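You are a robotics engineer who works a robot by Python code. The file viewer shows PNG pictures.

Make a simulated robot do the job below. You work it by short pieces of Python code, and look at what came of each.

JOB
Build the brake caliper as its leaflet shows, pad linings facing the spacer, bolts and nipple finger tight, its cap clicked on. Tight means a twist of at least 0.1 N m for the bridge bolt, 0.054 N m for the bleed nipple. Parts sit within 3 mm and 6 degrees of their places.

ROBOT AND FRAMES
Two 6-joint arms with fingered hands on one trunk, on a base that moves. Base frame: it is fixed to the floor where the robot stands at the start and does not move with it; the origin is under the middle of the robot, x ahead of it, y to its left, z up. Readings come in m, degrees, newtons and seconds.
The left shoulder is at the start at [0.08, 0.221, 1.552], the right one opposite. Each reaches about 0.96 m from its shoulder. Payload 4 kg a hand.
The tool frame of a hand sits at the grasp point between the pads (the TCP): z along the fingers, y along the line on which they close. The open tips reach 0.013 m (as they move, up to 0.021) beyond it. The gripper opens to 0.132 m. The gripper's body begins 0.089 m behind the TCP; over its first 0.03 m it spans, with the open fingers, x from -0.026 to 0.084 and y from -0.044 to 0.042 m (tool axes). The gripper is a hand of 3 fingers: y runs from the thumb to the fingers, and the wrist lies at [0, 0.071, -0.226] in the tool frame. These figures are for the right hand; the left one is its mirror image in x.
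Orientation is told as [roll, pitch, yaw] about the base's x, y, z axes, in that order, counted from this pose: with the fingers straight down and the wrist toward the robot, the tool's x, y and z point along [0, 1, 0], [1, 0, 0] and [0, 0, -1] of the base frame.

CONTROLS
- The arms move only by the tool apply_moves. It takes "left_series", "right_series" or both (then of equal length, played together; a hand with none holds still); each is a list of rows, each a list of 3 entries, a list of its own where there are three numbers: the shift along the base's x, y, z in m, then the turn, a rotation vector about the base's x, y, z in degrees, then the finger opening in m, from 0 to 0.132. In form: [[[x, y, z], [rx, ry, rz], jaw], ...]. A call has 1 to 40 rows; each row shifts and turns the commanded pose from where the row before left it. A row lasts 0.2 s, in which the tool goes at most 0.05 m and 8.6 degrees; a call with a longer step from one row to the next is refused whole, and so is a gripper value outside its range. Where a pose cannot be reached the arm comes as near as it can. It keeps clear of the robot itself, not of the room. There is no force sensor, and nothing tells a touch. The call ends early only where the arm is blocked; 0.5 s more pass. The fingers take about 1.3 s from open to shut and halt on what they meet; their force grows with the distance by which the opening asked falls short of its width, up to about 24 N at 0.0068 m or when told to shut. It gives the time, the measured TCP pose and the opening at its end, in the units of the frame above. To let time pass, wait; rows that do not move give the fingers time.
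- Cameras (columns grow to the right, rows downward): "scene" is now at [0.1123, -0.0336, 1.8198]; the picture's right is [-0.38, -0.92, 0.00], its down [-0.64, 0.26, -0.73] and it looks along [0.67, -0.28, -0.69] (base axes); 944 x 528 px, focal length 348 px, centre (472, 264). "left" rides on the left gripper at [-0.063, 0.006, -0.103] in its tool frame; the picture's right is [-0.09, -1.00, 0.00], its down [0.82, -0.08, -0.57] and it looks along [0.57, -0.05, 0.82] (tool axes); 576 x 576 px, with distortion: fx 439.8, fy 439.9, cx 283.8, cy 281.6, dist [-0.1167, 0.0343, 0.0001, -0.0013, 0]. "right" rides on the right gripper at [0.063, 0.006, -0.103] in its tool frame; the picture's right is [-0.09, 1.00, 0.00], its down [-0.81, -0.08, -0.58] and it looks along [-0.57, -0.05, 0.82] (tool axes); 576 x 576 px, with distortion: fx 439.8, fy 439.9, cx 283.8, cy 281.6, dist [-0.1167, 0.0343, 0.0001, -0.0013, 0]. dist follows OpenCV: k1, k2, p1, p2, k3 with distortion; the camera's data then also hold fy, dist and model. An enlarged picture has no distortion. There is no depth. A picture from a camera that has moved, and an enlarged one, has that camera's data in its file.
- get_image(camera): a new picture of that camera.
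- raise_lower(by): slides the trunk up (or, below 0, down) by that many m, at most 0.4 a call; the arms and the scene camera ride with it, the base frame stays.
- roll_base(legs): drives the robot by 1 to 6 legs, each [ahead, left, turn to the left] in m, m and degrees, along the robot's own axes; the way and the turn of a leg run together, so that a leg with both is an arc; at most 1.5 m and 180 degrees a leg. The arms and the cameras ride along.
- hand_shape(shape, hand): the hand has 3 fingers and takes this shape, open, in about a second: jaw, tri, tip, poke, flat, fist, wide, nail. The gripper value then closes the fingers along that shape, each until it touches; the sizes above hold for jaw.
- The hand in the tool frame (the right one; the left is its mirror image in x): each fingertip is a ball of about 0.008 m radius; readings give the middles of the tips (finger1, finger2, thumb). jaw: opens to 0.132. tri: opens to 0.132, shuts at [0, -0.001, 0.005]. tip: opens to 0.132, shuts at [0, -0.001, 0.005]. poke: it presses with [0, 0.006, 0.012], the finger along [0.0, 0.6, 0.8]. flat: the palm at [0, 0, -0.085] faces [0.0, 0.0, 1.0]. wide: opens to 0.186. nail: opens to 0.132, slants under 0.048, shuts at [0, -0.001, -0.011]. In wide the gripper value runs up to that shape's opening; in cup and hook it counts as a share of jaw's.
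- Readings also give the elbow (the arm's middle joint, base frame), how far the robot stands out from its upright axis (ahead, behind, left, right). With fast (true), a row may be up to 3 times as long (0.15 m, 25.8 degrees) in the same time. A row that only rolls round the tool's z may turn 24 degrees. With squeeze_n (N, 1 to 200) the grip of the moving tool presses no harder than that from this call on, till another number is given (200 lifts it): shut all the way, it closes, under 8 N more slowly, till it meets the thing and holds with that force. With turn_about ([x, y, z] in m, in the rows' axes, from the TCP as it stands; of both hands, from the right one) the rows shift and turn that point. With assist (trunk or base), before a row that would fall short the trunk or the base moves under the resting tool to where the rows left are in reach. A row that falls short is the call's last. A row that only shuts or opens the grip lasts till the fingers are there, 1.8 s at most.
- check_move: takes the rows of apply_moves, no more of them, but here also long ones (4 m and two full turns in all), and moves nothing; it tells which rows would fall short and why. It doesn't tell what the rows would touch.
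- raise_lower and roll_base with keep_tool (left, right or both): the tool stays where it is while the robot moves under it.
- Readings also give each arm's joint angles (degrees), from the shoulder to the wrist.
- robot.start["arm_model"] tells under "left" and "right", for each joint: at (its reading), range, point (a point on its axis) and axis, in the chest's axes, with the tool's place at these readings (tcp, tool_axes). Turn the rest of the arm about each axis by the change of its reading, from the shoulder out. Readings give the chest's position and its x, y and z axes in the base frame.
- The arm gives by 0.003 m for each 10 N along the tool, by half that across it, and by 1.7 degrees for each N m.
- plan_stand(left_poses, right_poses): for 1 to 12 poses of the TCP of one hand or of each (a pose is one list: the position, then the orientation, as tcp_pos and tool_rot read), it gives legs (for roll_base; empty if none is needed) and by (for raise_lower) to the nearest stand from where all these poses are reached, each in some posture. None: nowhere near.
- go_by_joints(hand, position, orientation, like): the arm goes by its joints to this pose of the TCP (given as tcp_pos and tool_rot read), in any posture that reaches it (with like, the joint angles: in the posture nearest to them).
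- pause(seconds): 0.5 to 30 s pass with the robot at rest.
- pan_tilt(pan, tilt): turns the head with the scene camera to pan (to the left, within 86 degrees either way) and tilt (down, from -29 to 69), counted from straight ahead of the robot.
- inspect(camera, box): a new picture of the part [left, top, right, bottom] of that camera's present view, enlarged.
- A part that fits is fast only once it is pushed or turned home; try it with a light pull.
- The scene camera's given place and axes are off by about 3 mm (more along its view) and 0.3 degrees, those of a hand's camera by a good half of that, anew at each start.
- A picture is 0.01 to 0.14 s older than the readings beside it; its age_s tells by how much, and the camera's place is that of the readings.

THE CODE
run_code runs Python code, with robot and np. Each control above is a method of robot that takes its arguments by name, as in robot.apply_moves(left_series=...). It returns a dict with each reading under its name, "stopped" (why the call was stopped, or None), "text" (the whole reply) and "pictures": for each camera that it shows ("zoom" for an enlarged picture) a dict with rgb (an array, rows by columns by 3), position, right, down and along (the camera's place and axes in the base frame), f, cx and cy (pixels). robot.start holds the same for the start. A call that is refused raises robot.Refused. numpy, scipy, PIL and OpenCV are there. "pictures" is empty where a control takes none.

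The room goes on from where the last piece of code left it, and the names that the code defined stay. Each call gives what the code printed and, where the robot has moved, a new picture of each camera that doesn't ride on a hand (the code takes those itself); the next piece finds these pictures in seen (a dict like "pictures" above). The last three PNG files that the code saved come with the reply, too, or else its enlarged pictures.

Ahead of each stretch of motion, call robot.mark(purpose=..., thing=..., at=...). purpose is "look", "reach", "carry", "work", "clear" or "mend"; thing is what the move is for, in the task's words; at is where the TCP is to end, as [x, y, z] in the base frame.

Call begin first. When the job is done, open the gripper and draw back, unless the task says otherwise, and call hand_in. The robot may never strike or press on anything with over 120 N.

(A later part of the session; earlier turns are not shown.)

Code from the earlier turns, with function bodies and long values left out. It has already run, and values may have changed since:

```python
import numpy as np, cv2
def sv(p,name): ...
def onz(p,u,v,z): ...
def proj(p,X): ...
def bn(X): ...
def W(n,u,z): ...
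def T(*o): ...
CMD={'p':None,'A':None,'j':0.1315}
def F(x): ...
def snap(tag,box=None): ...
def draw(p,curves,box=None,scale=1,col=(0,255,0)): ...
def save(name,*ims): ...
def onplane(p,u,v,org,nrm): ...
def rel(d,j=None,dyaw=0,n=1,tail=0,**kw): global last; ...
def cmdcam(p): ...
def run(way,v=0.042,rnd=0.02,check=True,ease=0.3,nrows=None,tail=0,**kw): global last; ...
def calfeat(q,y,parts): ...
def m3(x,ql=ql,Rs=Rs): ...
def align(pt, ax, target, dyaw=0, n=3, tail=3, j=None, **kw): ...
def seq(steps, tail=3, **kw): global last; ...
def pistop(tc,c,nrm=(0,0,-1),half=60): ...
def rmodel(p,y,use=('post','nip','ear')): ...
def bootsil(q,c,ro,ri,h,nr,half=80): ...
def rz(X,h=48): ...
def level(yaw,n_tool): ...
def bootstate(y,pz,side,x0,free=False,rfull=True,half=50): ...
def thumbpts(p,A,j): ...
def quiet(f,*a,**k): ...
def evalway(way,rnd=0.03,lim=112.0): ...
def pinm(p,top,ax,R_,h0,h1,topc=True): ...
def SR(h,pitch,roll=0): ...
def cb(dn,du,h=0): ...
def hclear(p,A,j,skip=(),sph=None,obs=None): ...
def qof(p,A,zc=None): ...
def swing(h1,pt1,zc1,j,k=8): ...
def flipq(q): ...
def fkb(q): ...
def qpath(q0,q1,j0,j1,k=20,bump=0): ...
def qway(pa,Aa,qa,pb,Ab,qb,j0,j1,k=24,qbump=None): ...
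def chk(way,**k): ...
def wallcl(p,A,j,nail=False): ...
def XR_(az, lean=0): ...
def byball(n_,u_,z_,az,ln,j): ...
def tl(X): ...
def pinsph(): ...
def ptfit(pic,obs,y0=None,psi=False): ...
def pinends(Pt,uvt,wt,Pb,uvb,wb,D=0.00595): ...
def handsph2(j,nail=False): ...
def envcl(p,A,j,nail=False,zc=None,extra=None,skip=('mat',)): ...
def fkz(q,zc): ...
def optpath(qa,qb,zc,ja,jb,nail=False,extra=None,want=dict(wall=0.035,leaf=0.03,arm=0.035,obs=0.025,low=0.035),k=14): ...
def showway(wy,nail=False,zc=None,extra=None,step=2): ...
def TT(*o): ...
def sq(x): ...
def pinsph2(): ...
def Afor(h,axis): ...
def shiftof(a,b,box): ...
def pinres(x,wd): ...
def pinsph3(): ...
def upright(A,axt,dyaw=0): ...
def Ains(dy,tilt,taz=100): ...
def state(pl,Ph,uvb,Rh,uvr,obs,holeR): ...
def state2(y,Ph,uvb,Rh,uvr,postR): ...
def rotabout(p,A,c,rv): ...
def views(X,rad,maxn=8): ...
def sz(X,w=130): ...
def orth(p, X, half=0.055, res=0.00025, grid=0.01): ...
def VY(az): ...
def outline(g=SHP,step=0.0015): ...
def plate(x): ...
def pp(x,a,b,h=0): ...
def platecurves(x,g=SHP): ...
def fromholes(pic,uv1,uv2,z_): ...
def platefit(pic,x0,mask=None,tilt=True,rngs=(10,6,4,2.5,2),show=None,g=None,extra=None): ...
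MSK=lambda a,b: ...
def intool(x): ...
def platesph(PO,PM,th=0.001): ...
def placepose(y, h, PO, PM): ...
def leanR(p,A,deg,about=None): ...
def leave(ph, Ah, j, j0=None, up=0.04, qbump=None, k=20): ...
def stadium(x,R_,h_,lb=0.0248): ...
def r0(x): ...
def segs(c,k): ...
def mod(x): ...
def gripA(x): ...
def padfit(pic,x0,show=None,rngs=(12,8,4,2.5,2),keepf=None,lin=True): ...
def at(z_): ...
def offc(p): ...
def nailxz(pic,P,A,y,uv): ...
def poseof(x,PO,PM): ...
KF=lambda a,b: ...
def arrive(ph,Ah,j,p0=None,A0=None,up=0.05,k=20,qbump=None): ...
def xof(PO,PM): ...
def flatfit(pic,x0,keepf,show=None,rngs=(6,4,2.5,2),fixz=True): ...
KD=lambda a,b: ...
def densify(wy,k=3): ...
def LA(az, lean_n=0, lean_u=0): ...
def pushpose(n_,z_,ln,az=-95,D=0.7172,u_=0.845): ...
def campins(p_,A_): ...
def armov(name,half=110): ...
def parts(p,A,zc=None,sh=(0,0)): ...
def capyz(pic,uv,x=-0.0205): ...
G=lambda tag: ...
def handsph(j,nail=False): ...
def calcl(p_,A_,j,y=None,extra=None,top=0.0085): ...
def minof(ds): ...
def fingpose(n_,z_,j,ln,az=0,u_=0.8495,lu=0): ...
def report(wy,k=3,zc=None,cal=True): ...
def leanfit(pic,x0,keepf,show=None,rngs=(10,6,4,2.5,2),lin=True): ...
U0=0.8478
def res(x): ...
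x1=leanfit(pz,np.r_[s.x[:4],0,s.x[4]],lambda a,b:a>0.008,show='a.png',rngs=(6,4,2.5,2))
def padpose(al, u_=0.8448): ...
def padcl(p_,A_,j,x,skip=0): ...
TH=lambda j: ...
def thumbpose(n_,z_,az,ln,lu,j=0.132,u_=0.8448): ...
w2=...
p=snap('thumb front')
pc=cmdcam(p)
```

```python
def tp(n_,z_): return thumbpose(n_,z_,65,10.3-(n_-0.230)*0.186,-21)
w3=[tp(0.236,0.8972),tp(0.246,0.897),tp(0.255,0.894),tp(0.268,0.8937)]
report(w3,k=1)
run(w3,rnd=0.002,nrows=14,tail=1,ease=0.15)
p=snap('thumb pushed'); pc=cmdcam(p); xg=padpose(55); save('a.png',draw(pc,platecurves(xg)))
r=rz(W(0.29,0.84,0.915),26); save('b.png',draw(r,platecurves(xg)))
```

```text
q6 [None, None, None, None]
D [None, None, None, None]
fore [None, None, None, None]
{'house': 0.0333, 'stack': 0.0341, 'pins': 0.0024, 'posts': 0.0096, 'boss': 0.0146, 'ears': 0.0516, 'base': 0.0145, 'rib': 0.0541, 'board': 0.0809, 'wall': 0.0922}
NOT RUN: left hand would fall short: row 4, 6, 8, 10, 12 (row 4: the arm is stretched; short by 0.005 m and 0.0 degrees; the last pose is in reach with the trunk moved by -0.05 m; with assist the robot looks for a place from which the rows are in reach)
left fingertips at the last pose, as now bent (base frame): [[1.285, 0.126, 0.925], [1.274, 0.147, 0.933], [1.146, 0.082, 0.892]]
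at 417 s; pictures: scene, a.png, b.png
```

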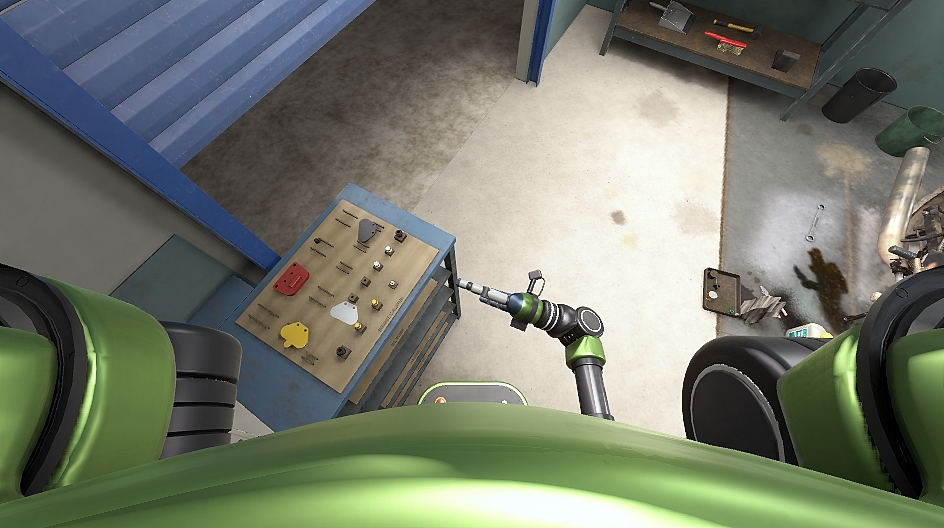

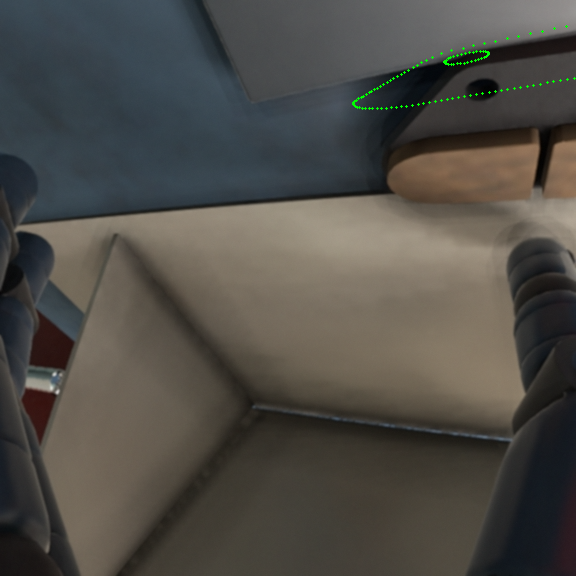

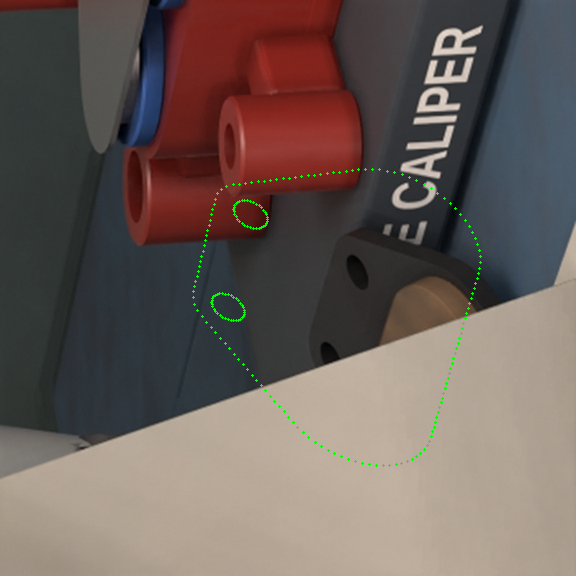

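```python
def tp(n_,z_,u_=0.8448): return thumbpose(n_,z_,65,10.3-(n_-0.230)*186,-21-(u_-0.8448)*270,u_=u_)
w3=[tp(0.236,0.8972,0.843),tp(0.246,0.897,0.8455),tp(0.255,0.894,0.851),tp(0.266,0.8937,0.856)]
report(w3,k=1)
run(w3,rnd=0.002,nrows=14,tail=1,ease=0.15)
p=snap('thumb pushed'); pc=cmdcam(p); xg=padpose(50,0.855); save('a.png',draw(pc,platecurves(xg)))
r=rz(W(0.29,0.84,0.915),26); save('b.png',draw(r,platecurves(xg)))
```

```text
q6 [92, 91, 89, 88]
D [719, 718, 718, 717]
fore [31, 32, 34, 35]
{'house': 0.0419, 'stack': 0.0397, 'pins': 0.0153, 'posts': 0.0235, 'boss': 0.0244, 'ears': 0.0552, 'base': 0.0182, 'rib': 0.0525, 'board': 0.0761, 'wall': 0.1138}
t 420.5 stopped None | tcp [0.3005 0.9163 0.9222] rot [13.7, -19.6, 21.7] open 0.1316 tips [[-0.0124, 0.0742, 0.0045], [0.0126, 0.0741, 0.0048], [-0.0004, -0.0752, 0.0052]] q [97.2, 43.7, 0.0, 19.8, -0.8, -87.1, 32.3] chest z 1.5846 {}
   err mm (n,u,z) [ 1.8 -1.4  1. ] rows 15
at 421 s; pictures: scene, a.png, b.png
```

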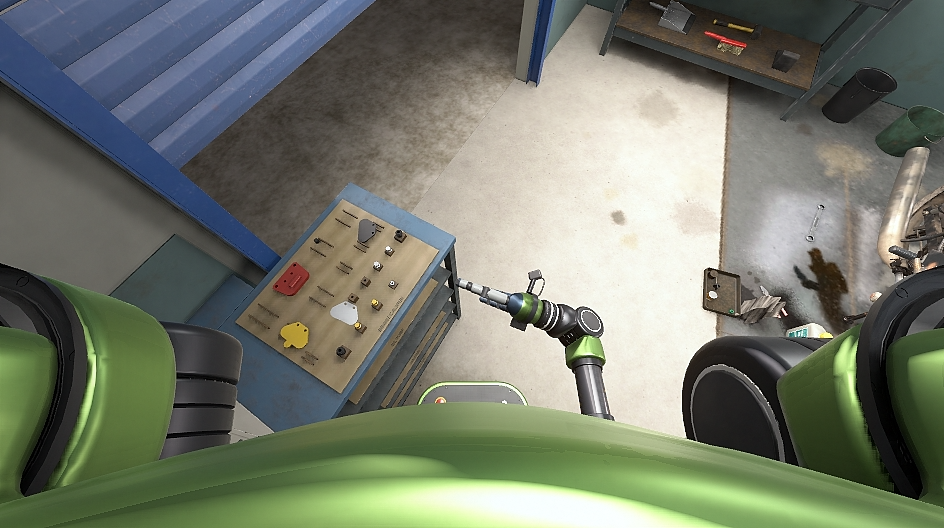

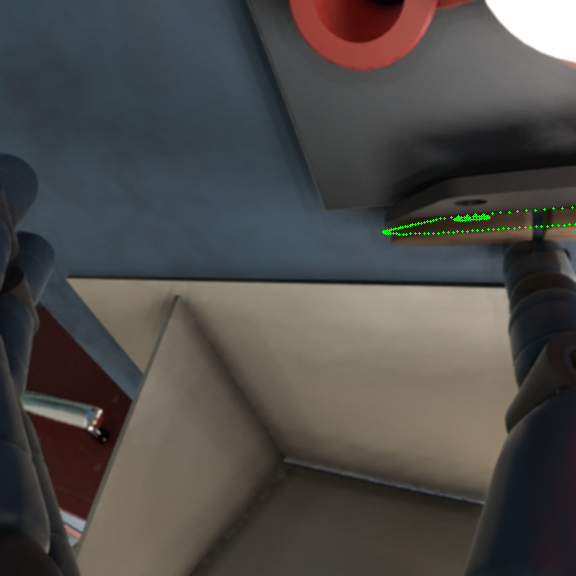

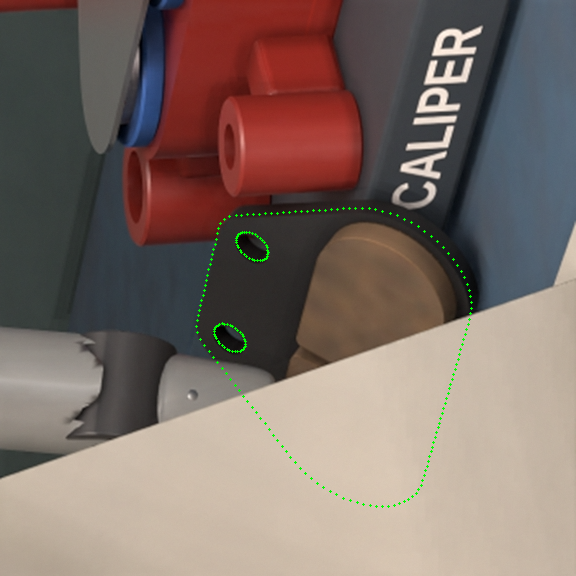

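```python
def alpha(show='b.png',x0=None,u_=0.855):
    r=rz(W(0.29,0.85,0.915),22); P=outline(); keep=np.array([a>0.0 and b<0.012 for a,b in P])
    best=None
    for al in (np.arange(45,88,4) if x0 is None else [x0]):
        def mod(x):
            xx=padpose(x[0]*1000,x[1]); cs=platecurves(xx); return [(r,c,0,None) for c in segs(cs[0],keep)+cs[1:]]
        hs=[np.ravel(proj(r,pp(padpose(al,u_),0.0289,b))).astype(int) for b in (-0.0139,0.0139)]
        sc=sum(r['rgb'][max(h[1]-3,0):h[1]+4,max(h[0]-3,0):h[0]+4].mean() for h in hs)
        print(al,hs,end='; ')
    sv(r,show); return r
w4=[tp(0.2728,0.8935,0.857)]; report(w4,k=1)
run(w4,nrows=5,tail=1,ease=0.2)
r=rz(W(0.29,0.85,0.915),22)
save('b.png',draw(r,[c for al in (60,70,80) for c in platecurves(padpose(al,0.856))[1:]]))
p=snap('thumb pushed2'); pc=cmdcam(p); save('a.png',draw(pc,[np.array([pp(padpose(al,0.856),0.0364,b,0) for b in np.linspace(-0.014,0.014,12)]) for al in (60,70,80)],box=[288,100,576,388],scale=2))
```

```text
q6 [86]
D [718]
fore [38]
{'house': 0.0366, 'stack': 0.0398, 'pins': 0.0169, 'posts': 0.0248, 'boss': 0.02, 'ears': 0.0576, 'base': 0.0118, 'rib': 0.0757, 'board': 0.082, 'wall': 0.1095}
t 422.2 stopped None | tcp [0.305  0.9185 0.9225] rot [13.2, -20.6, 21.8] open 0.131 tips [[-0.0124, 0.0742, 0.0045], [0.0126, 0.0741, 0.0048], [-0.0002, -0.0748, 0.0042]] q [96.9, 44.3, 0.0, 18.7, -0.7, -85.2, 32.4] chest z 1.5859 {}
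   err mm (n,u,z) [-0.1  0.1  0.5] rows 6
at 422 s; pictures: scene, b.png, a.png
```

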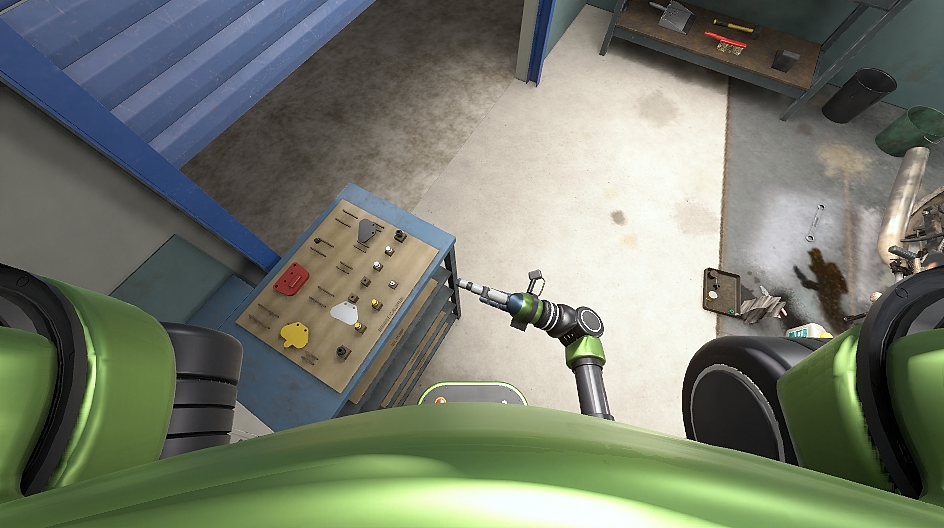

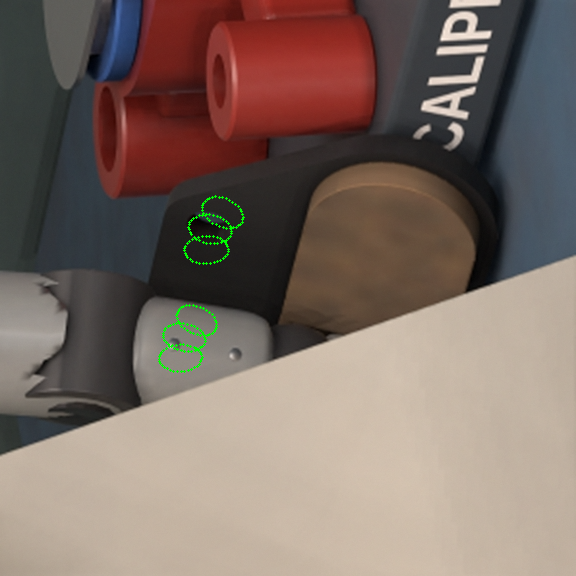

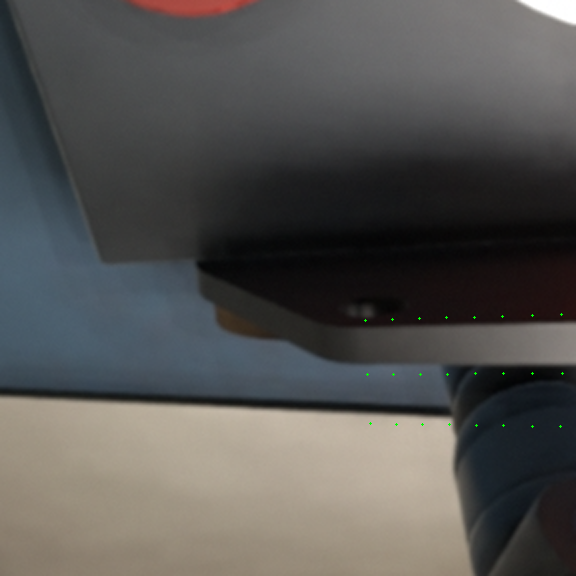

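```python
run([tp(0.2742,0.8935,0.857)],nrows=2,tail=1,ease=0)
p=snap('thumb pushed3'); pc=cmdcam(p); save('a.png',draw(pc,[np.array([pp(padpose(al,0.858),0.0364,b,0) for b in np.linspace(-0.014,0.014,12)]) for al in (60,70,80)],box=[288,100,576,388],scale=2))
s_=sz(W(0.28,0.45,0.895),150); o_=orth(s_,W(0.26,0.45,0.8984),half=0.14,res=0.0004); save('b.png',o_ if isinstance(o_,np.ndarray) else o_['rgb'])
xg=padpose(73,0.858)
w5=[tp(0.262,0.897,0.857),thumbpose(0.235,0.922,55,7,-17,0.12,u_=0.85),thumbpose(0.238,0.945,28,3,-6,0.08,u_=0.848),(W(0.2867,0.858,0.952),LA(0,0,0),0.04),(W(0.2867,0.858,0.9321),LA(0,0,0),0.037)]
report(w5); print([round(float(padcl(p_,A_,j,xg).min()),4) for p_,A_,j in densify(w5)])
```

```text
t 423.2 stopped None | tcp [0.3078 0.9197 0.9227] rot [12.9, -21.1, 21.7] open 0.1309 tips [[-0.0124, 0.0742, 0.0045], [0.0126, 0.0741, 0.0048], [-0.0002, -0.0748, 0.0042]] q [96.8, 43.6, 0.0, 20.2, -0.7, -85.7, 32.4] chest z 1.586 {}
   err mm (n,u,z) [1.3 1.3 0.5] rows 3
q6 [88, 89, 90, 94, 97, 100, 104, 107, 109, 110, 110, 109, 107, 105, 103]
D [716, 715, 715, 714, 715, 715, 713, 711, 710, 707, 702, 698, 702, 706, 710]
fore [35, 33, 32, 34, 37, 40, 40, 41, 44, 41, 38, 35, 34, 34, 34]
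{'house': 0.0, 'stack': 0.0001, 'pins': 0.0176, 'posts': 0.0254, 'boss': 0.0108, 'ears': 0.0088, 'base': 0.0145, 'rib': 0.0571, 'board': 0.0584, 'wall': 0.1073}
[0.0035, 0.0078, 0.012, 0.0234, 0.0345, 0.0451, 0.0466, 0.0317, 0.0187, 0.0163, 0.0106, 0.0101, 0.0049, 0.0018, 0.0024]
at 423 s; pictures: scene, a.png, b.png
```

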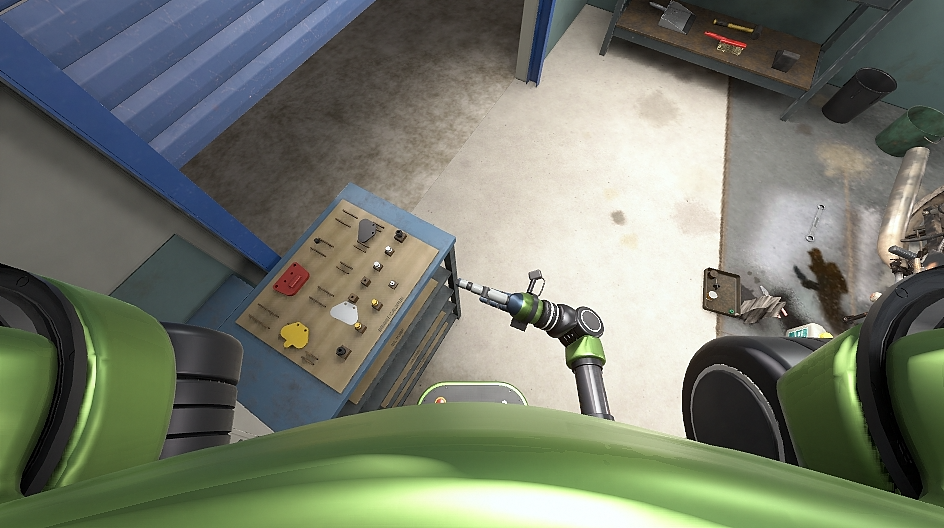

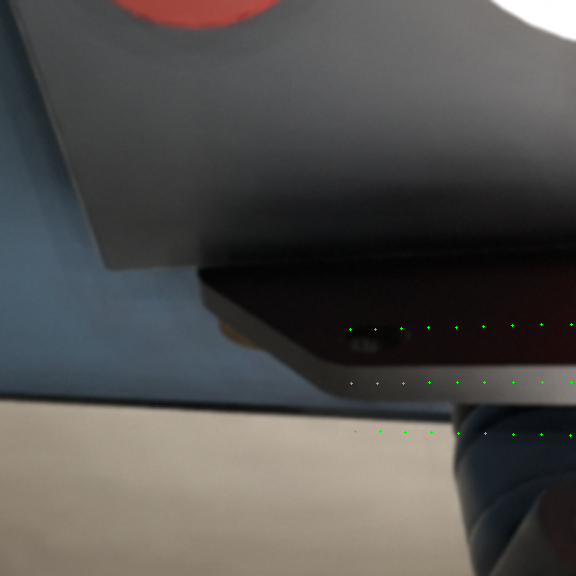

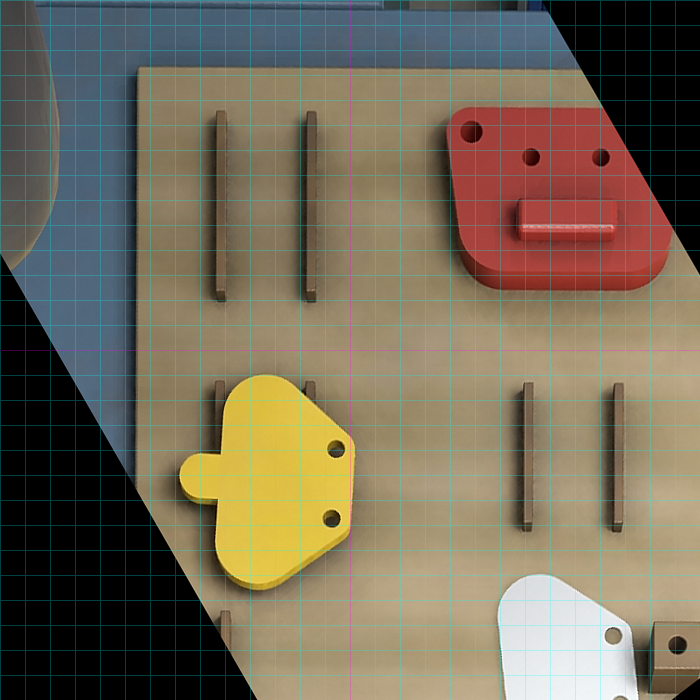

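```python
w5=w5[:4]
robot.mark(purpose='mend',thing='first brake pad',at=F(W(0.2867,0.858,0.9321)))
run(w5,rnd=0.005,tail=2,v=0.038)
p=snap('tab hov2'); pc=cmdcam(p); xg=padpose(73.5,0.858)
rim=lambda xg:[np.array([pp(xg,a,b,h) for a,b in outline() if a>0.0]) for h in (0,-0.0042)]
save('a.png',draw(pc,rim(xg),box=[120,60,420,360],scale=2))
r=rz(W(0.29,0.85,0.925),26); save('b.png',draw(r,platecurves(xg)))
```

```text
t 427.1 stopped None | tcp [0.288  0.8594 0.954 ] rot [-0.2, -0.1, -40.5] open 0.0405 tips [[-0.0119, 0.0277, 0.0055], [0.0126, 0.028, 0.005], [-0.0002, -0.0287, 0.0037]] q [94.1, 35.9, 0.0, 39.5, -22.1, -108.7, -34.9] chest z 1.586 {}
   err mm (n,u,z) [1.3 1.4 2. ] rows 17
at 427 s; pictures: scene, a.png, b.png
```

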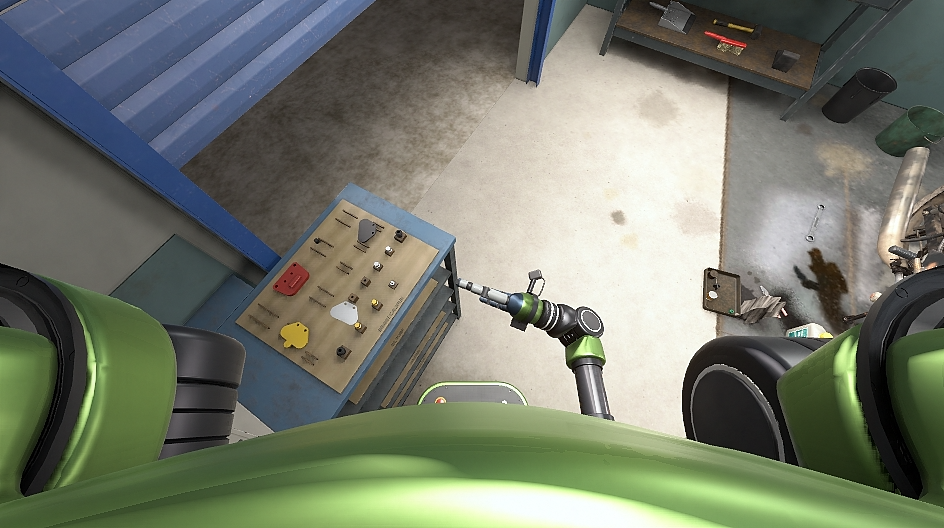

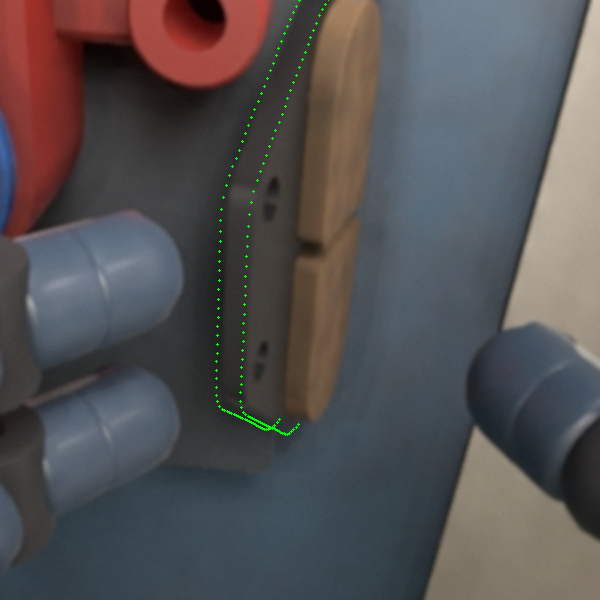

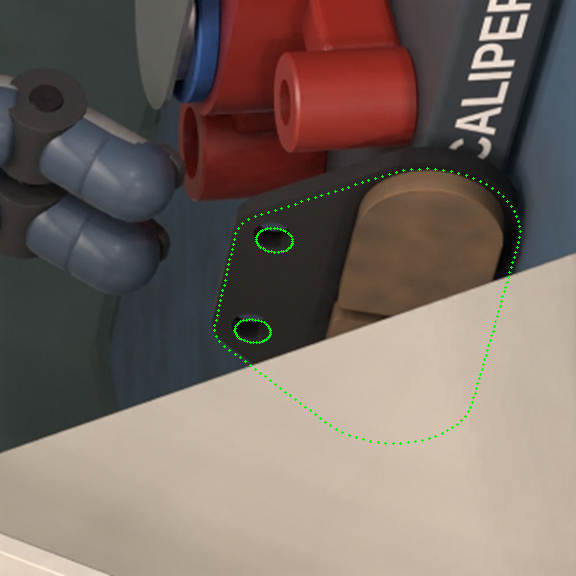

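```python
A=VY(0)
run([(W(0.2865,0.8572,0.939),A,0.036),(W(0.2863,0.8572,0.9318),A,0.029)],rnd=0.002,nrows=4,tail=0)
seq([(0,0,0,0,0.023),(0,0,0,0,0.017),(0,0,0,0,0.011),(0,0,0,0,0.007)],tail=0)
rel([0,0,0],j=0.0,tail=1,squeeze_n=12)
p=snap('tab pinched'); sv(p,'a.png')
r=rz(W(0.29,0.85,0.925),26); sv(r,'b.png')
```

```text
t 428.5 stopped None | tcp [0.2876 0.858  0.9327] rot [-0.2, -0.1, -40.5] open 0.0293 tips [[-0.0119, 0.023, 0.0052], [0.012, 0.0216, 0.0056], [0.0, -0.0235, 0.0039]] q [94.1, 39.0, 0.0, 30.0, -21.4, -102.8, -32.5] chest z 1.586 {}
   err mm (n,u,z) [1.3 0.8 0.9] rows 4
t 431.8 stopped None | tcp [0.2877 0.858  0.9327] rot [-0.2, -0.1, -40.5] open 0.008 tips [[-0.0126, 0.0109, 0.0046], [0.0123, 0.011, 0.005], [0.0, -0.0121, 0.0028]] q [94.1, 39.0, 0.0, 30.0, -21.4, -102.8, -32.5] chest z 1.586 {}
   err mm [1.4 0.8 0.9] cmd z 0.9318
t 432.9 stopped None | tcp [0.2878 0.8581 0.9323] rot [-0.2, -0.1, -40.5] open 0.0011 tips [[-0.0119, 0.0081, 0.005], [0.0124, 0.0076, 0.0053], [-0.0005, -0.0078, 0.0023]] q [94.1, 39.0, 0.0, 29.9, -21.4, -102.7, -32.5] chest z 1.5859 {}
   err mm [1.5 0.9 0.5]
at 433 s; pictures: scene, a.png, b.png
```

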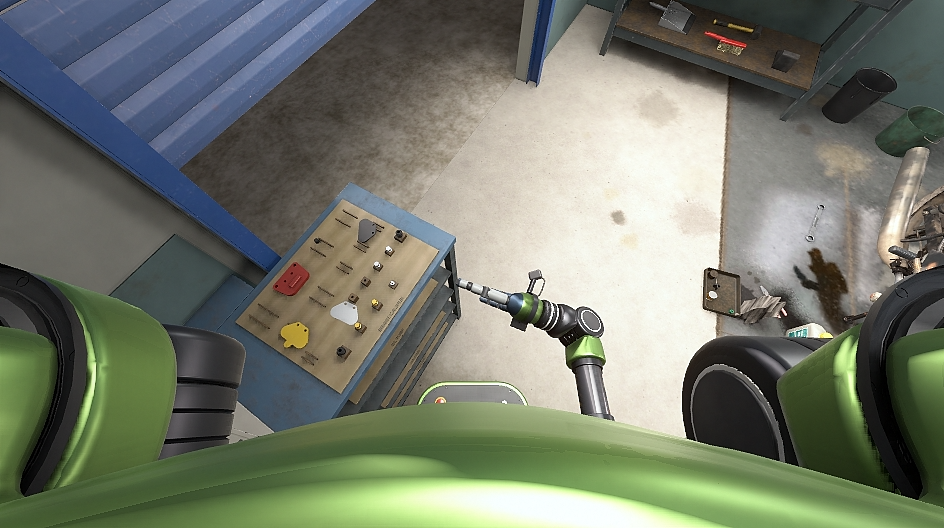

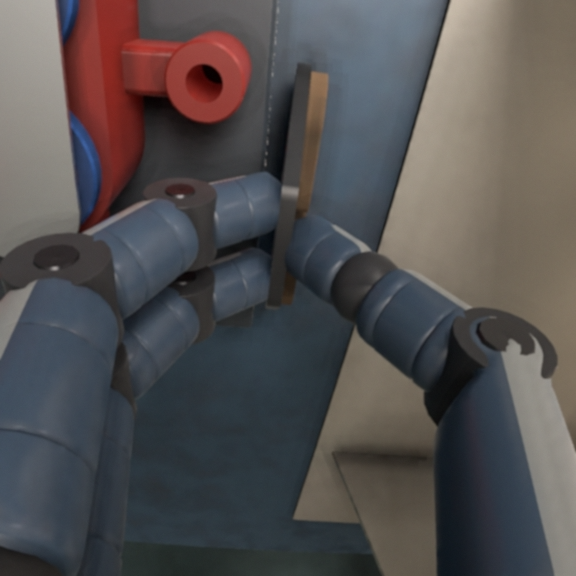

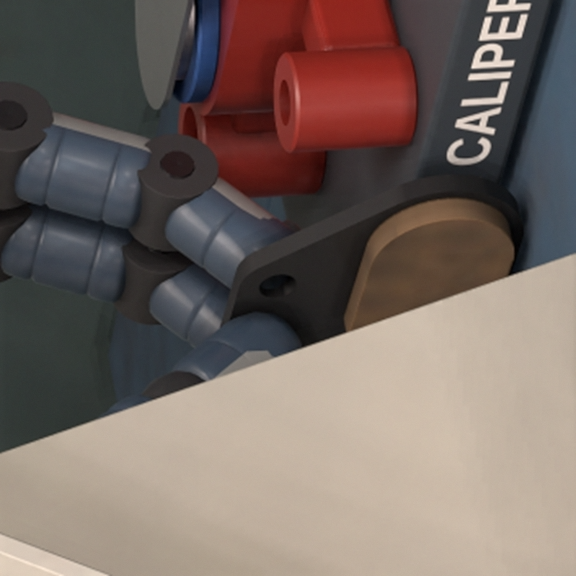

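```python
for P_ in ((0.287,0.85,0.952),(0.29,0.76,0.952),(0.31,0.66,0.955),(0.316,0.56,0.955),(0.316,0.484,0.947),(0.33,0.484,0.935),(0.34,0.484,0.92),(0.345,0.484,0.901)):
    print(P_,[(ln,az,(lambda o:o and (int(o['q6']),int(o['fore']*1000)))(parts(W(*P_),LA(az,ln)))) for ln,az in ((0,0),(-8,0),(-16,0),(-24,0),(0,-20),(0,-40))])
print([ (k,v) for k,v in robot.start['arm_model']['left'].items() if k in('range',)])
```

```text
(0.287, 0.85, 0.952) [(0, 0, (110, 32)), (-8, 0, (108, 17)), (-16, 0, (105, 8)), (-24, 0, (100, 1)), (0, -20, (104, 22)), (0, -40, (96, 11))]
(0.29, 0.76, 0.952) [(0, 0, (118, 13)), (-8, 0, (115, 5)), (-16, 0, (110, 1)), (-24, 0, (104, -2)), (0, -20, (113, 8)), (0, -40, (105, 5))]
(0.31, 0.66, 0.955) [(0, 0, (123, 37)), (-8, 0, (119, 30)), (-16, 0, (114, 24)), (-24, 0, (107, 17)), (0, -20, (119, 48)), (0, -40, (112, 56))]
(0.316, 0.56, 0.955) [(0, 0, (125, 92)), (-8, 0, (121, 90)), (-16, 0, (115, 88)), (-24, 0, (108, 87)), (0, -20, (123, 106)), (0, -40, (118, 118))]
(0.316, 0.484, 0.947) [(0, 0, (123, 136)), (-8, 0, (119, 136)), (-16, 0, (113, 137)), (-24, 0, (106, 140)), (0, -20, (122, 149)), (0, -40, (119, 161))]
(0.33, 0.484, 0.935) [(0, 0, (119, 136)), (-8, 0, (116, 135)), (-16, 0, (110, 136)), (-24, 0, (104, 137)), (0, -20, (118, 149)), (0, -40, (115, 160))]
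(0.34, 0.484, 0.92) [(0, 0, (114, 138)), (-8, 0, (112, 134)), (-16, 0, (107, 134)), (-24, 0, (101, 136)), (0, -20, (114, 151)), (0, -40, (111, 161))]
(0.345, 0.484, 0.901) [(0, 0, (108, 141)), (-8, 0, (107, 133)), (-16, 0, (103, 133)), (-24, 0, (97, 134)), (0, -20, (108, 153)), (0, -40, (106, 162))]
[('range', [[-107.0, 107.0], [-66.0, 124.0], [0.0, 0.0], [2.0, 147.0], [-164.0, 164.0], [-115.0, 115.0], [-172.0, 172.0]])]
at 433 s; pictures: none, as the robot has not moved
```

```python
VP=np.array([[b,y_,0.003+(0.0289-a)+0.0005,0.0025] for a,b in outline()[::3] for y_ in (0.0,-0.005 if a<0.014 else 0)])
Fn=0.329
end=W(Fn+0.0021,0.484,0.9480+0.008)
w6=[(W(0.2855,0.857,0.955),LA(-4),0.0),(W(0.286,0.855,0.978),LA(-32),0.0),(W(0.30,0.825,1.003),LA(-58),0.0),(W(0.325,0.70,1.0),LA(-95),0.0),(W(0.331,0.56,0.975),LA(-150),0.0),(end,LA(180),0.0)]
report(w6); ds=densify(w6)
print(minof([calcl(p_,A_,0,extra=VP) for p_,A_,j in ds[2:]])); print([int(qof(p_,A_)[6]) for p_,A_,j in ds]); print([round(envcl(p_,A_,0.004)['leaf'],3) for p_,A_,j in ds])
```

```text
q6 [106, 107, 109, 108, 106, 104, 102, 99, 96, 93, 89, 85, 76, 68, 61, 57, 54, 51]
D [703, 698, 692, 681, 670, 657, 644, 630, 616, 597, 582, 570, 555, 547, 544, 546, 549, 555]
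fore [32, 32, 33, 30, 28, 27, 27, 28, 30, 27, 37, 55, 75, 96, 115, 125, 134, 143]
{'house': 0.0163, 'stack': 0.0163, 'pins': 0.042, 'posts': 0.0476, 'boss': 0.0152, 'ears': 0.0285, 'base': 0.0251, 'rib': 0.0481, 'board': 0.0253, 'wall': 0.108}
{'house': 0.0144, 'stack': 0.0091, 'pins': 0.0292, 'posts': 0.0329, 'boss': 0.0146, 'ears': 0.0204, 'base': 0.0045, 'rib': 0.0471, 'board': 0.1328, 'wall': 0.1354}
[-34, -36, -38, -47, -56, -65, -73, -80, -87, -94, -100, -106, -117, -128, -141, -149, -158, -168]
[np.float64(-0.012), np.float64(-0.012), np.float64(-0.012), np.float64(-0.012), np.float64(-0.011), np.float64(-0.005), np.float64(0.006), np.float64(0.008), np.float64(0.007), np.float64(0.008), np.float64(0.011), np.float64(0.018), np.float64(0.021), np.float64(0.036), np.float64(0.065), np.float64(0.084), np.float64(0.106), np.float64(0.13)]
at 433 s; pictures: none, as the robot has not moved
```

```python
end=W(0.328,0.487,0.958)
w6[-1]=(end,LA(-172),0.0); w6[-2]=(W(0.33,0.56,0.975),LA(-145),0.0)
robot.mark(purpose='mend',thing='first brake pad',at=F(W(0.30,0.483,0.901)))
run(w6,rnd=0.012,tail=2)
p=snap('upright over rails'); sv(p,'a.png')
r=rz(W(0.32,0.484,0.92),40); sv(r,'b.png')
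```

```text
t 440.1 stopped None | tcp [0.3286 0.486  0.9588] rot [-0.4, -0.3, 147.4] open 0.0006 tips [[-0.0127, 0.0066, 0.0047], [0.0124, 0.0076, 0.0053], [-0.0004, -0.0101, 0.0041]] q [50.7, 0.0, 0.0, 92.3, -13.7, -54.7, -158.6] chest z 1.5841 {}
   err mm (n,u,z) [ 0.6 -1.   0.8] rows 34
at 440 s; pictures: scene, a.png, b.png
```

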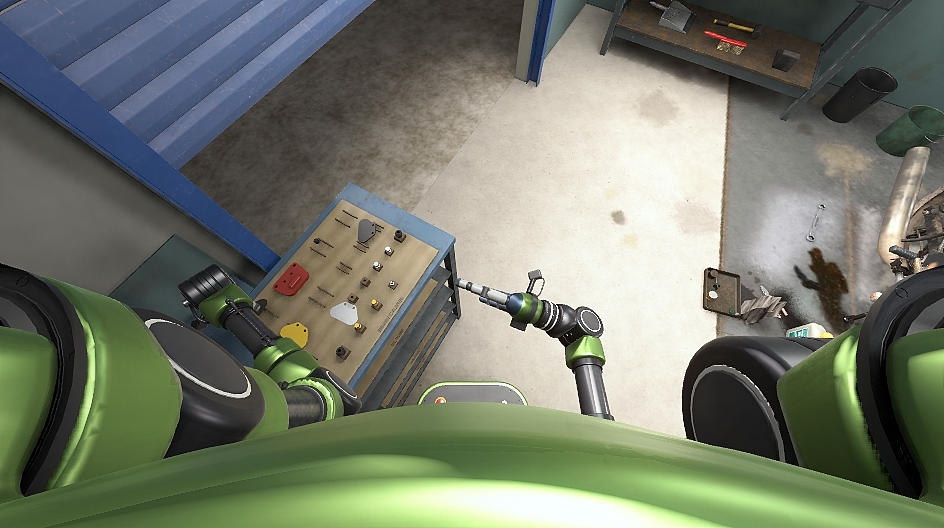

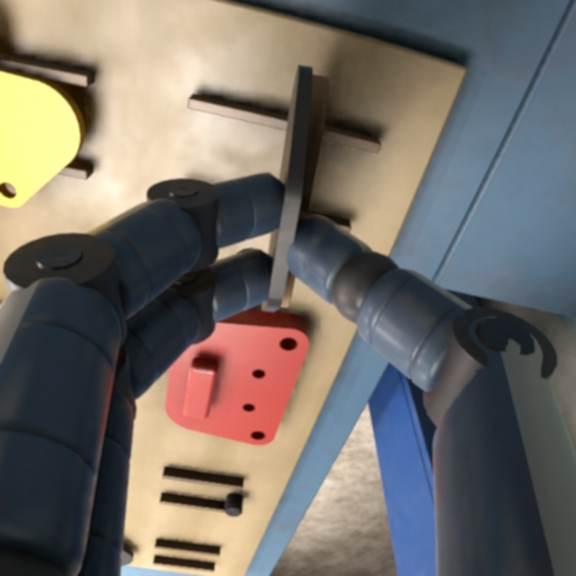

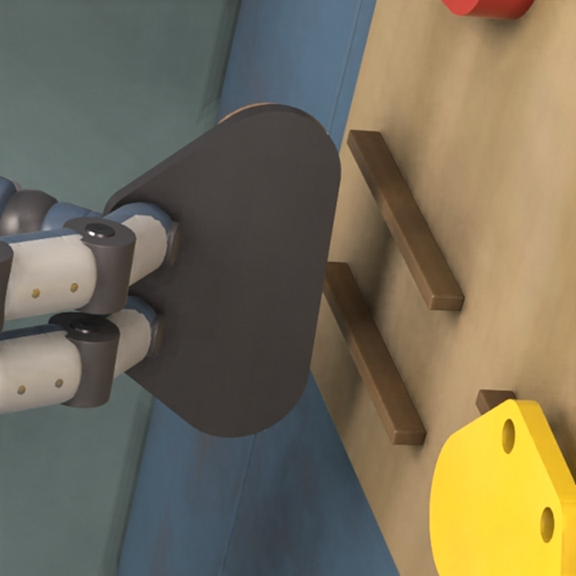

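```python
pc=cmdcam(p)
for nm,uv in [('L front',(188,107)),('L front2',(192,99)),('L back',(378,151)),('L back2',(380,144)),('R back',(349,228)),('spacer lobe',(82,125))]: print(nm,bn(onz(pc,uv[0],uv[1],0.8984 if 'spacer' not in nm else 0.9044)).round(4))
print('stereo L front top',T((pc,190,103),(r,393,438)),'R front',bn(onz(r,431,303,0.8984)).round(4),'L front',bn(onz(r,393,438,0.8984)).round(4))
# pad pose in the right view: foot height
for uv in [(338,185),(308,385)]: print('foot',bn(onplane(r,uv[0],uv[1],CMD['p']+CMD['A']@[0,0.0012,0],CMD['A'][:,1])).round(4))
```

```text
L front [0.2885 0.502  0.8984]
L front2 [0.2895 0.5051 0.8984]
L back [0.3602 0.5024 0.8984]
L back2 [0.36   0.5051 0.8984]
R back [0.3595 0.4684 0.8984]
spacer lobe [0.2526 0.4895 0.9044]
stereo L front top (array([0.2894, 0.5034, 0.8992]), array([0.5, 0.5])) R front [0.2908 0.4674 0.8984] L front [0.2917 0.5043 0.8984]
foot [0.3303 0.4618 0.9111]
foot [0.3233 0.5117 0.9093]
at 440 s; pictures: none, as the robot has not moved
```

```python
A=LA(-172); ea=A[:,1]; F0=W(0.3265,0.4868,0)
def ld(s_,z_,g): 
    p_=F0+(s_-g/2-0.008)*ea; p_[2]=z_+0.0028; return (p_,A,g)
run([(W(0.328,0.487,0.9468),A,0.0)],nrows=3,tail=0)
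rel([0,0,0],j=0.0075)
run([ld(0.0173,0.9415,0.0075),ld(0.0246,0.9379,0.0075)],rnd=0.002,nrows=4,ease=0.1)
p=snap('tipping'); sv(p,'c.png')
run([ld(0.033,0.9315,0.024),ld(0.0405,0.922,0.0355),ld(0.0465,0.911,0.0415),ld(0.052,0.9016,0.047)],rnd=0.002,nrows=8,ease=0.1)
p=snap('tipped'); sv(p,'a.png')
r=rz(W(0.31,0.484,0.905),36); sv(r,'b.png')
```

```text
t 441.0 stopped None | tcp [0.3288 0.4874 0.9498] rot [-0.3, -0.3, 147.5] open 0.0006 tips [[-0.0127, 0.0066, 0.0047], [0.0124, 0.0076, 0.0053], [-0.0004, -0.0101, 0.0041]] q [50.8, 0.2, 0.0, 90.3, -14.0, -52.9, -158.1] chest z 1.5842 {}
   err mm (n,u,z) [0.8 0.4 3. ] rows 3
t 442.7 stopped None | tcp [0.329  0.4873 0.9472] rot [-0.3, -0.3, 147.4] open 0.0075 tips [[-0.0119, 0.0104, 0.005], [0.0127, 0.0112, 0.0043], [0.0009, -0.0117, 0.0043]] q [50.8, 0.2, 0.0, 90.1, -14.0, -52.8, -158.1] chest z 1.5842 {}
   err mm [1.  0.3 0.4]
t 443.9 stopped None | tcp [0.3156 0.4854 0.941 ] rot [-0.3, -0.3, 147.4] open 0.0076 tips [[-0.0119, 0.0104, 0.005], [0.0114, 0.0121, 0.0052], [0.0009, -0.0117, 0.0043]] q [50.1, -1.7, 0.0, 91.2, -14.6, -52.1, -157.0] chest z 1.5842 {}
   err mm (n,u,z) [1.8 0.4 0.3] rows 4
t 446.1 stopped None | tcp [0.3075 0.4836 0.9049] rot [-0.3, -0.3, 147.4] open 0.0472 tips [[-0.0117, 0.0325, 0.0055], [0.0122, 0.0321, 0.005], [-0.0001, -0.0316, 0.004]] q [49.8, -1.9, 0.0, 85.1, -16.3, -46.1, -154.4] chest z 1.5842 {}
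   err mm (n,u,z) [ 1.3 -0.3  0.5] rows 8
at 446 s; pictures: scene, c.png, a.png, b.png
```

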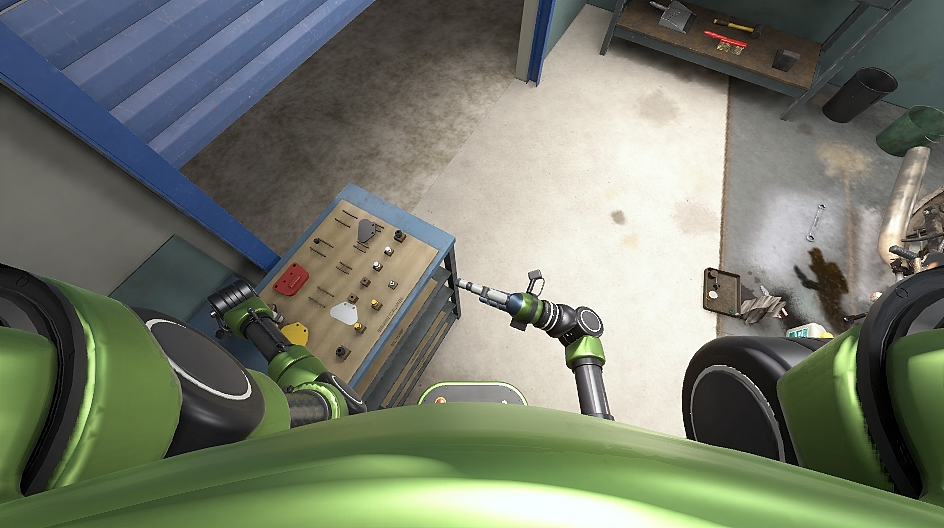

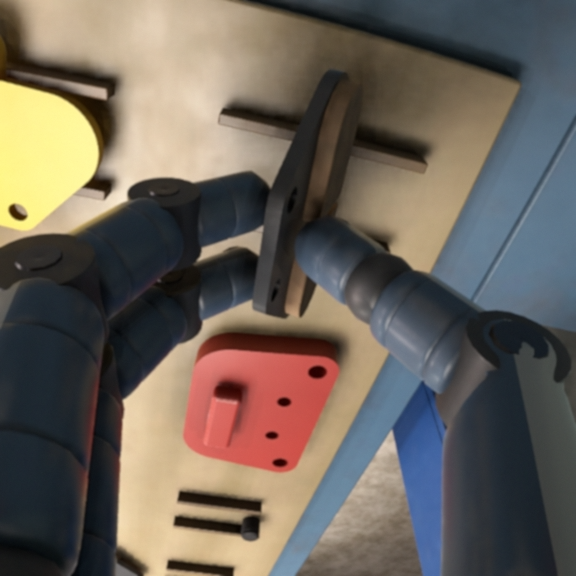

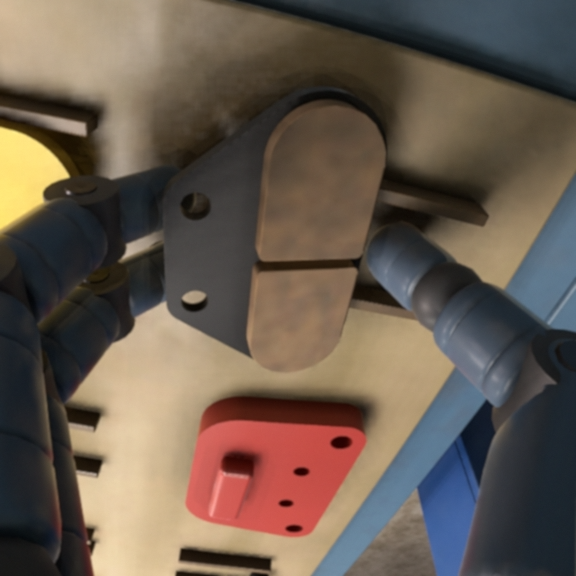

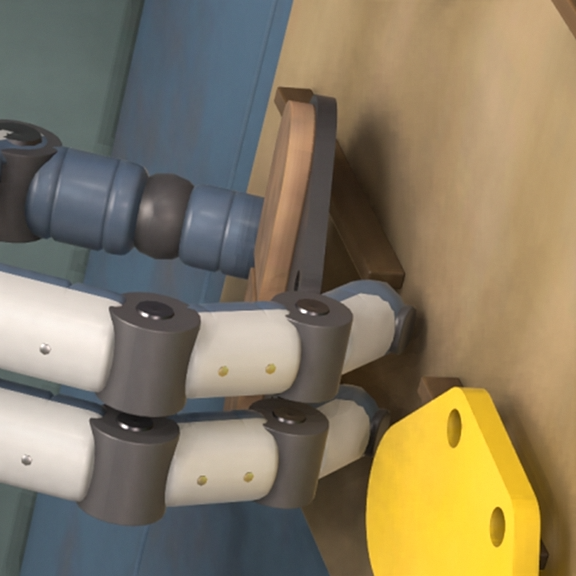

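```python
run([ld(0.056,0.9003,0.050),ld(0.0635,0.9003,0.058)],rnd=0.001,nrows=4,ease=0.1,tail=1)
p=snap('flat again'); x=padfit(p,[0.311,0.485,0.9026,188,0,0],show='a.png',rngs=(20,12,8,4,2.5,2)); print(x.round(4)); XG=x.copy()
r=rz(W(0.31,0.484,0.905),36); sv(r,'b.png')
```

```text
t 447.4 stopped None | tcp [0.3017 0.4824 0.9048] rot [-0.3, -0.3, 147.5] open 0.0574 tips [[-0.0118, 0.0372, 0.004], [0.0123, 0.0363, 0.0052], [0.0003, -0.0379, 0.0042]] q [49.5, -2.6, 0.0, 85.8, -16.6, -46.2, -154.0] chest z 1.5842 {}
   err mm (n,u,z) [ 1.4 -0.7  1.7] rows 5
  fit med px 0.25, inliers 178/183
[  0.311    0.4841   0.8994 186.9346   1.2825  -2.3761]
at 447 s; pictures: scene, a.png, b.png
```

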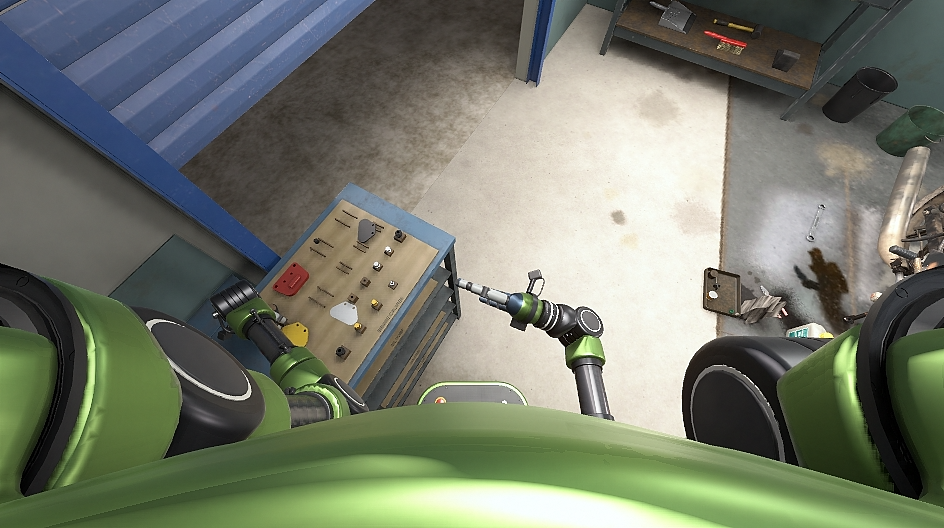

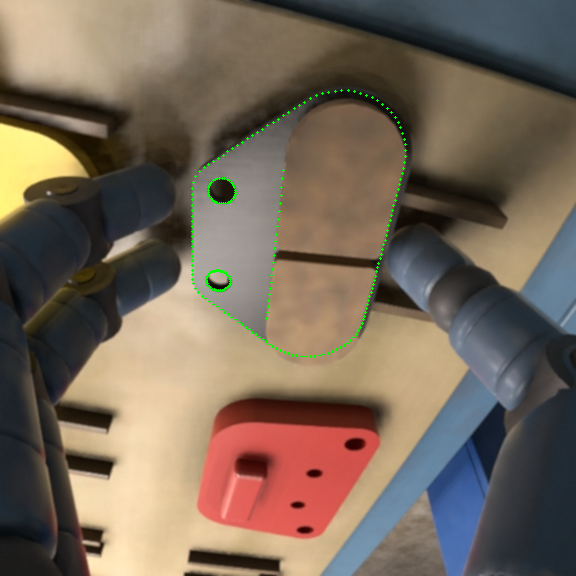

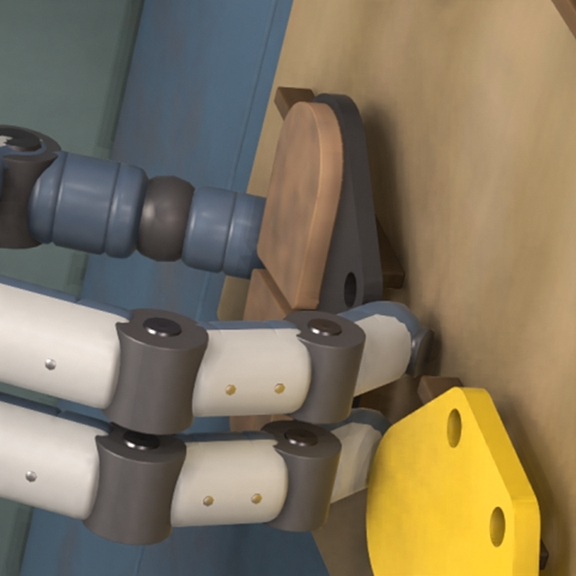

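```python
XG=flatfit(p,[0.311,0.4845,0.9015,187,0,0],lambda a,b:a>0.014 or (a<-0.0165 and abs(b)<0.022),fixz=False); print(XG.round(4))
A=LA(XG[3]+90-360); ey=A[:,1]
c=pp(XG,0,0)-0.0012*ey; c[2]=0.9038
w7=[(CMD['p']+[0,0,0.020],CMD['A'],0.060),(c+[0,0,0.024],LA(-125),0.08),(c+[0,0,0.020],A,0.090)]
report(w7,cal=False)
robot.mark(purpose='mend',thing='first brake pad',at=F(c))
run(w7,rnd=0.006,tail=2)
p=snap('long hov2'); KL=lambda a,b:(a>0.012) or (a<-0.012 and abs(b)<0.03)
x=flatfit(p,[XG[0],XG[1],0.9026,XG[3]],KL,fixz=False,rngs=(12,8,4,2.5,2),show='a.png'); print(x.round(4)); intool(x); XG2=x.copy()
```

```text
fit med px 0.24, inliers 163/183
[  0.3111   0.4851   0.9023 186.9659   0.       0.    ]
q6 [46, 47, 48, 55, 65, 75, 83, 91, 99]
D [572, 567, 562, 568, 578, 591, 603, 616, 629]
fore [152, 152, 152, 164, 172, 177, 179, 179, 177]
t 451.3 stopped None | tcp [0.3119 0.4862 0.9241] rot [-0.2, -0.2, -123.6] open 0.0896 tips [[-0.0117, 0.0527, 0.0049], [0.0122, 0.0515, 0.0059], [0.0001, -0.0539, 0.0041]] q [44.6, 12.4, 0.0, 71.0, -36.8, -99.1, -68.3] chest z 1.5842 {}
   err mm (n,u,z) [ 0.9 -0.1  0.3] rows 19
  fit med px 0.26, inliers 153/197
[  0.3126   0.4842   0.9036 186.77     0.       0.    ]
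origin [0.0013 0.0023 0.0202] holes [-0.0276  0.0161  0.0202] [-0.0275 -0.0117  0.0202] normal [ 0.  0. -1.] a [-1.    -0.003  0.   ]
at 451 s; pictures: scene, a.png
```

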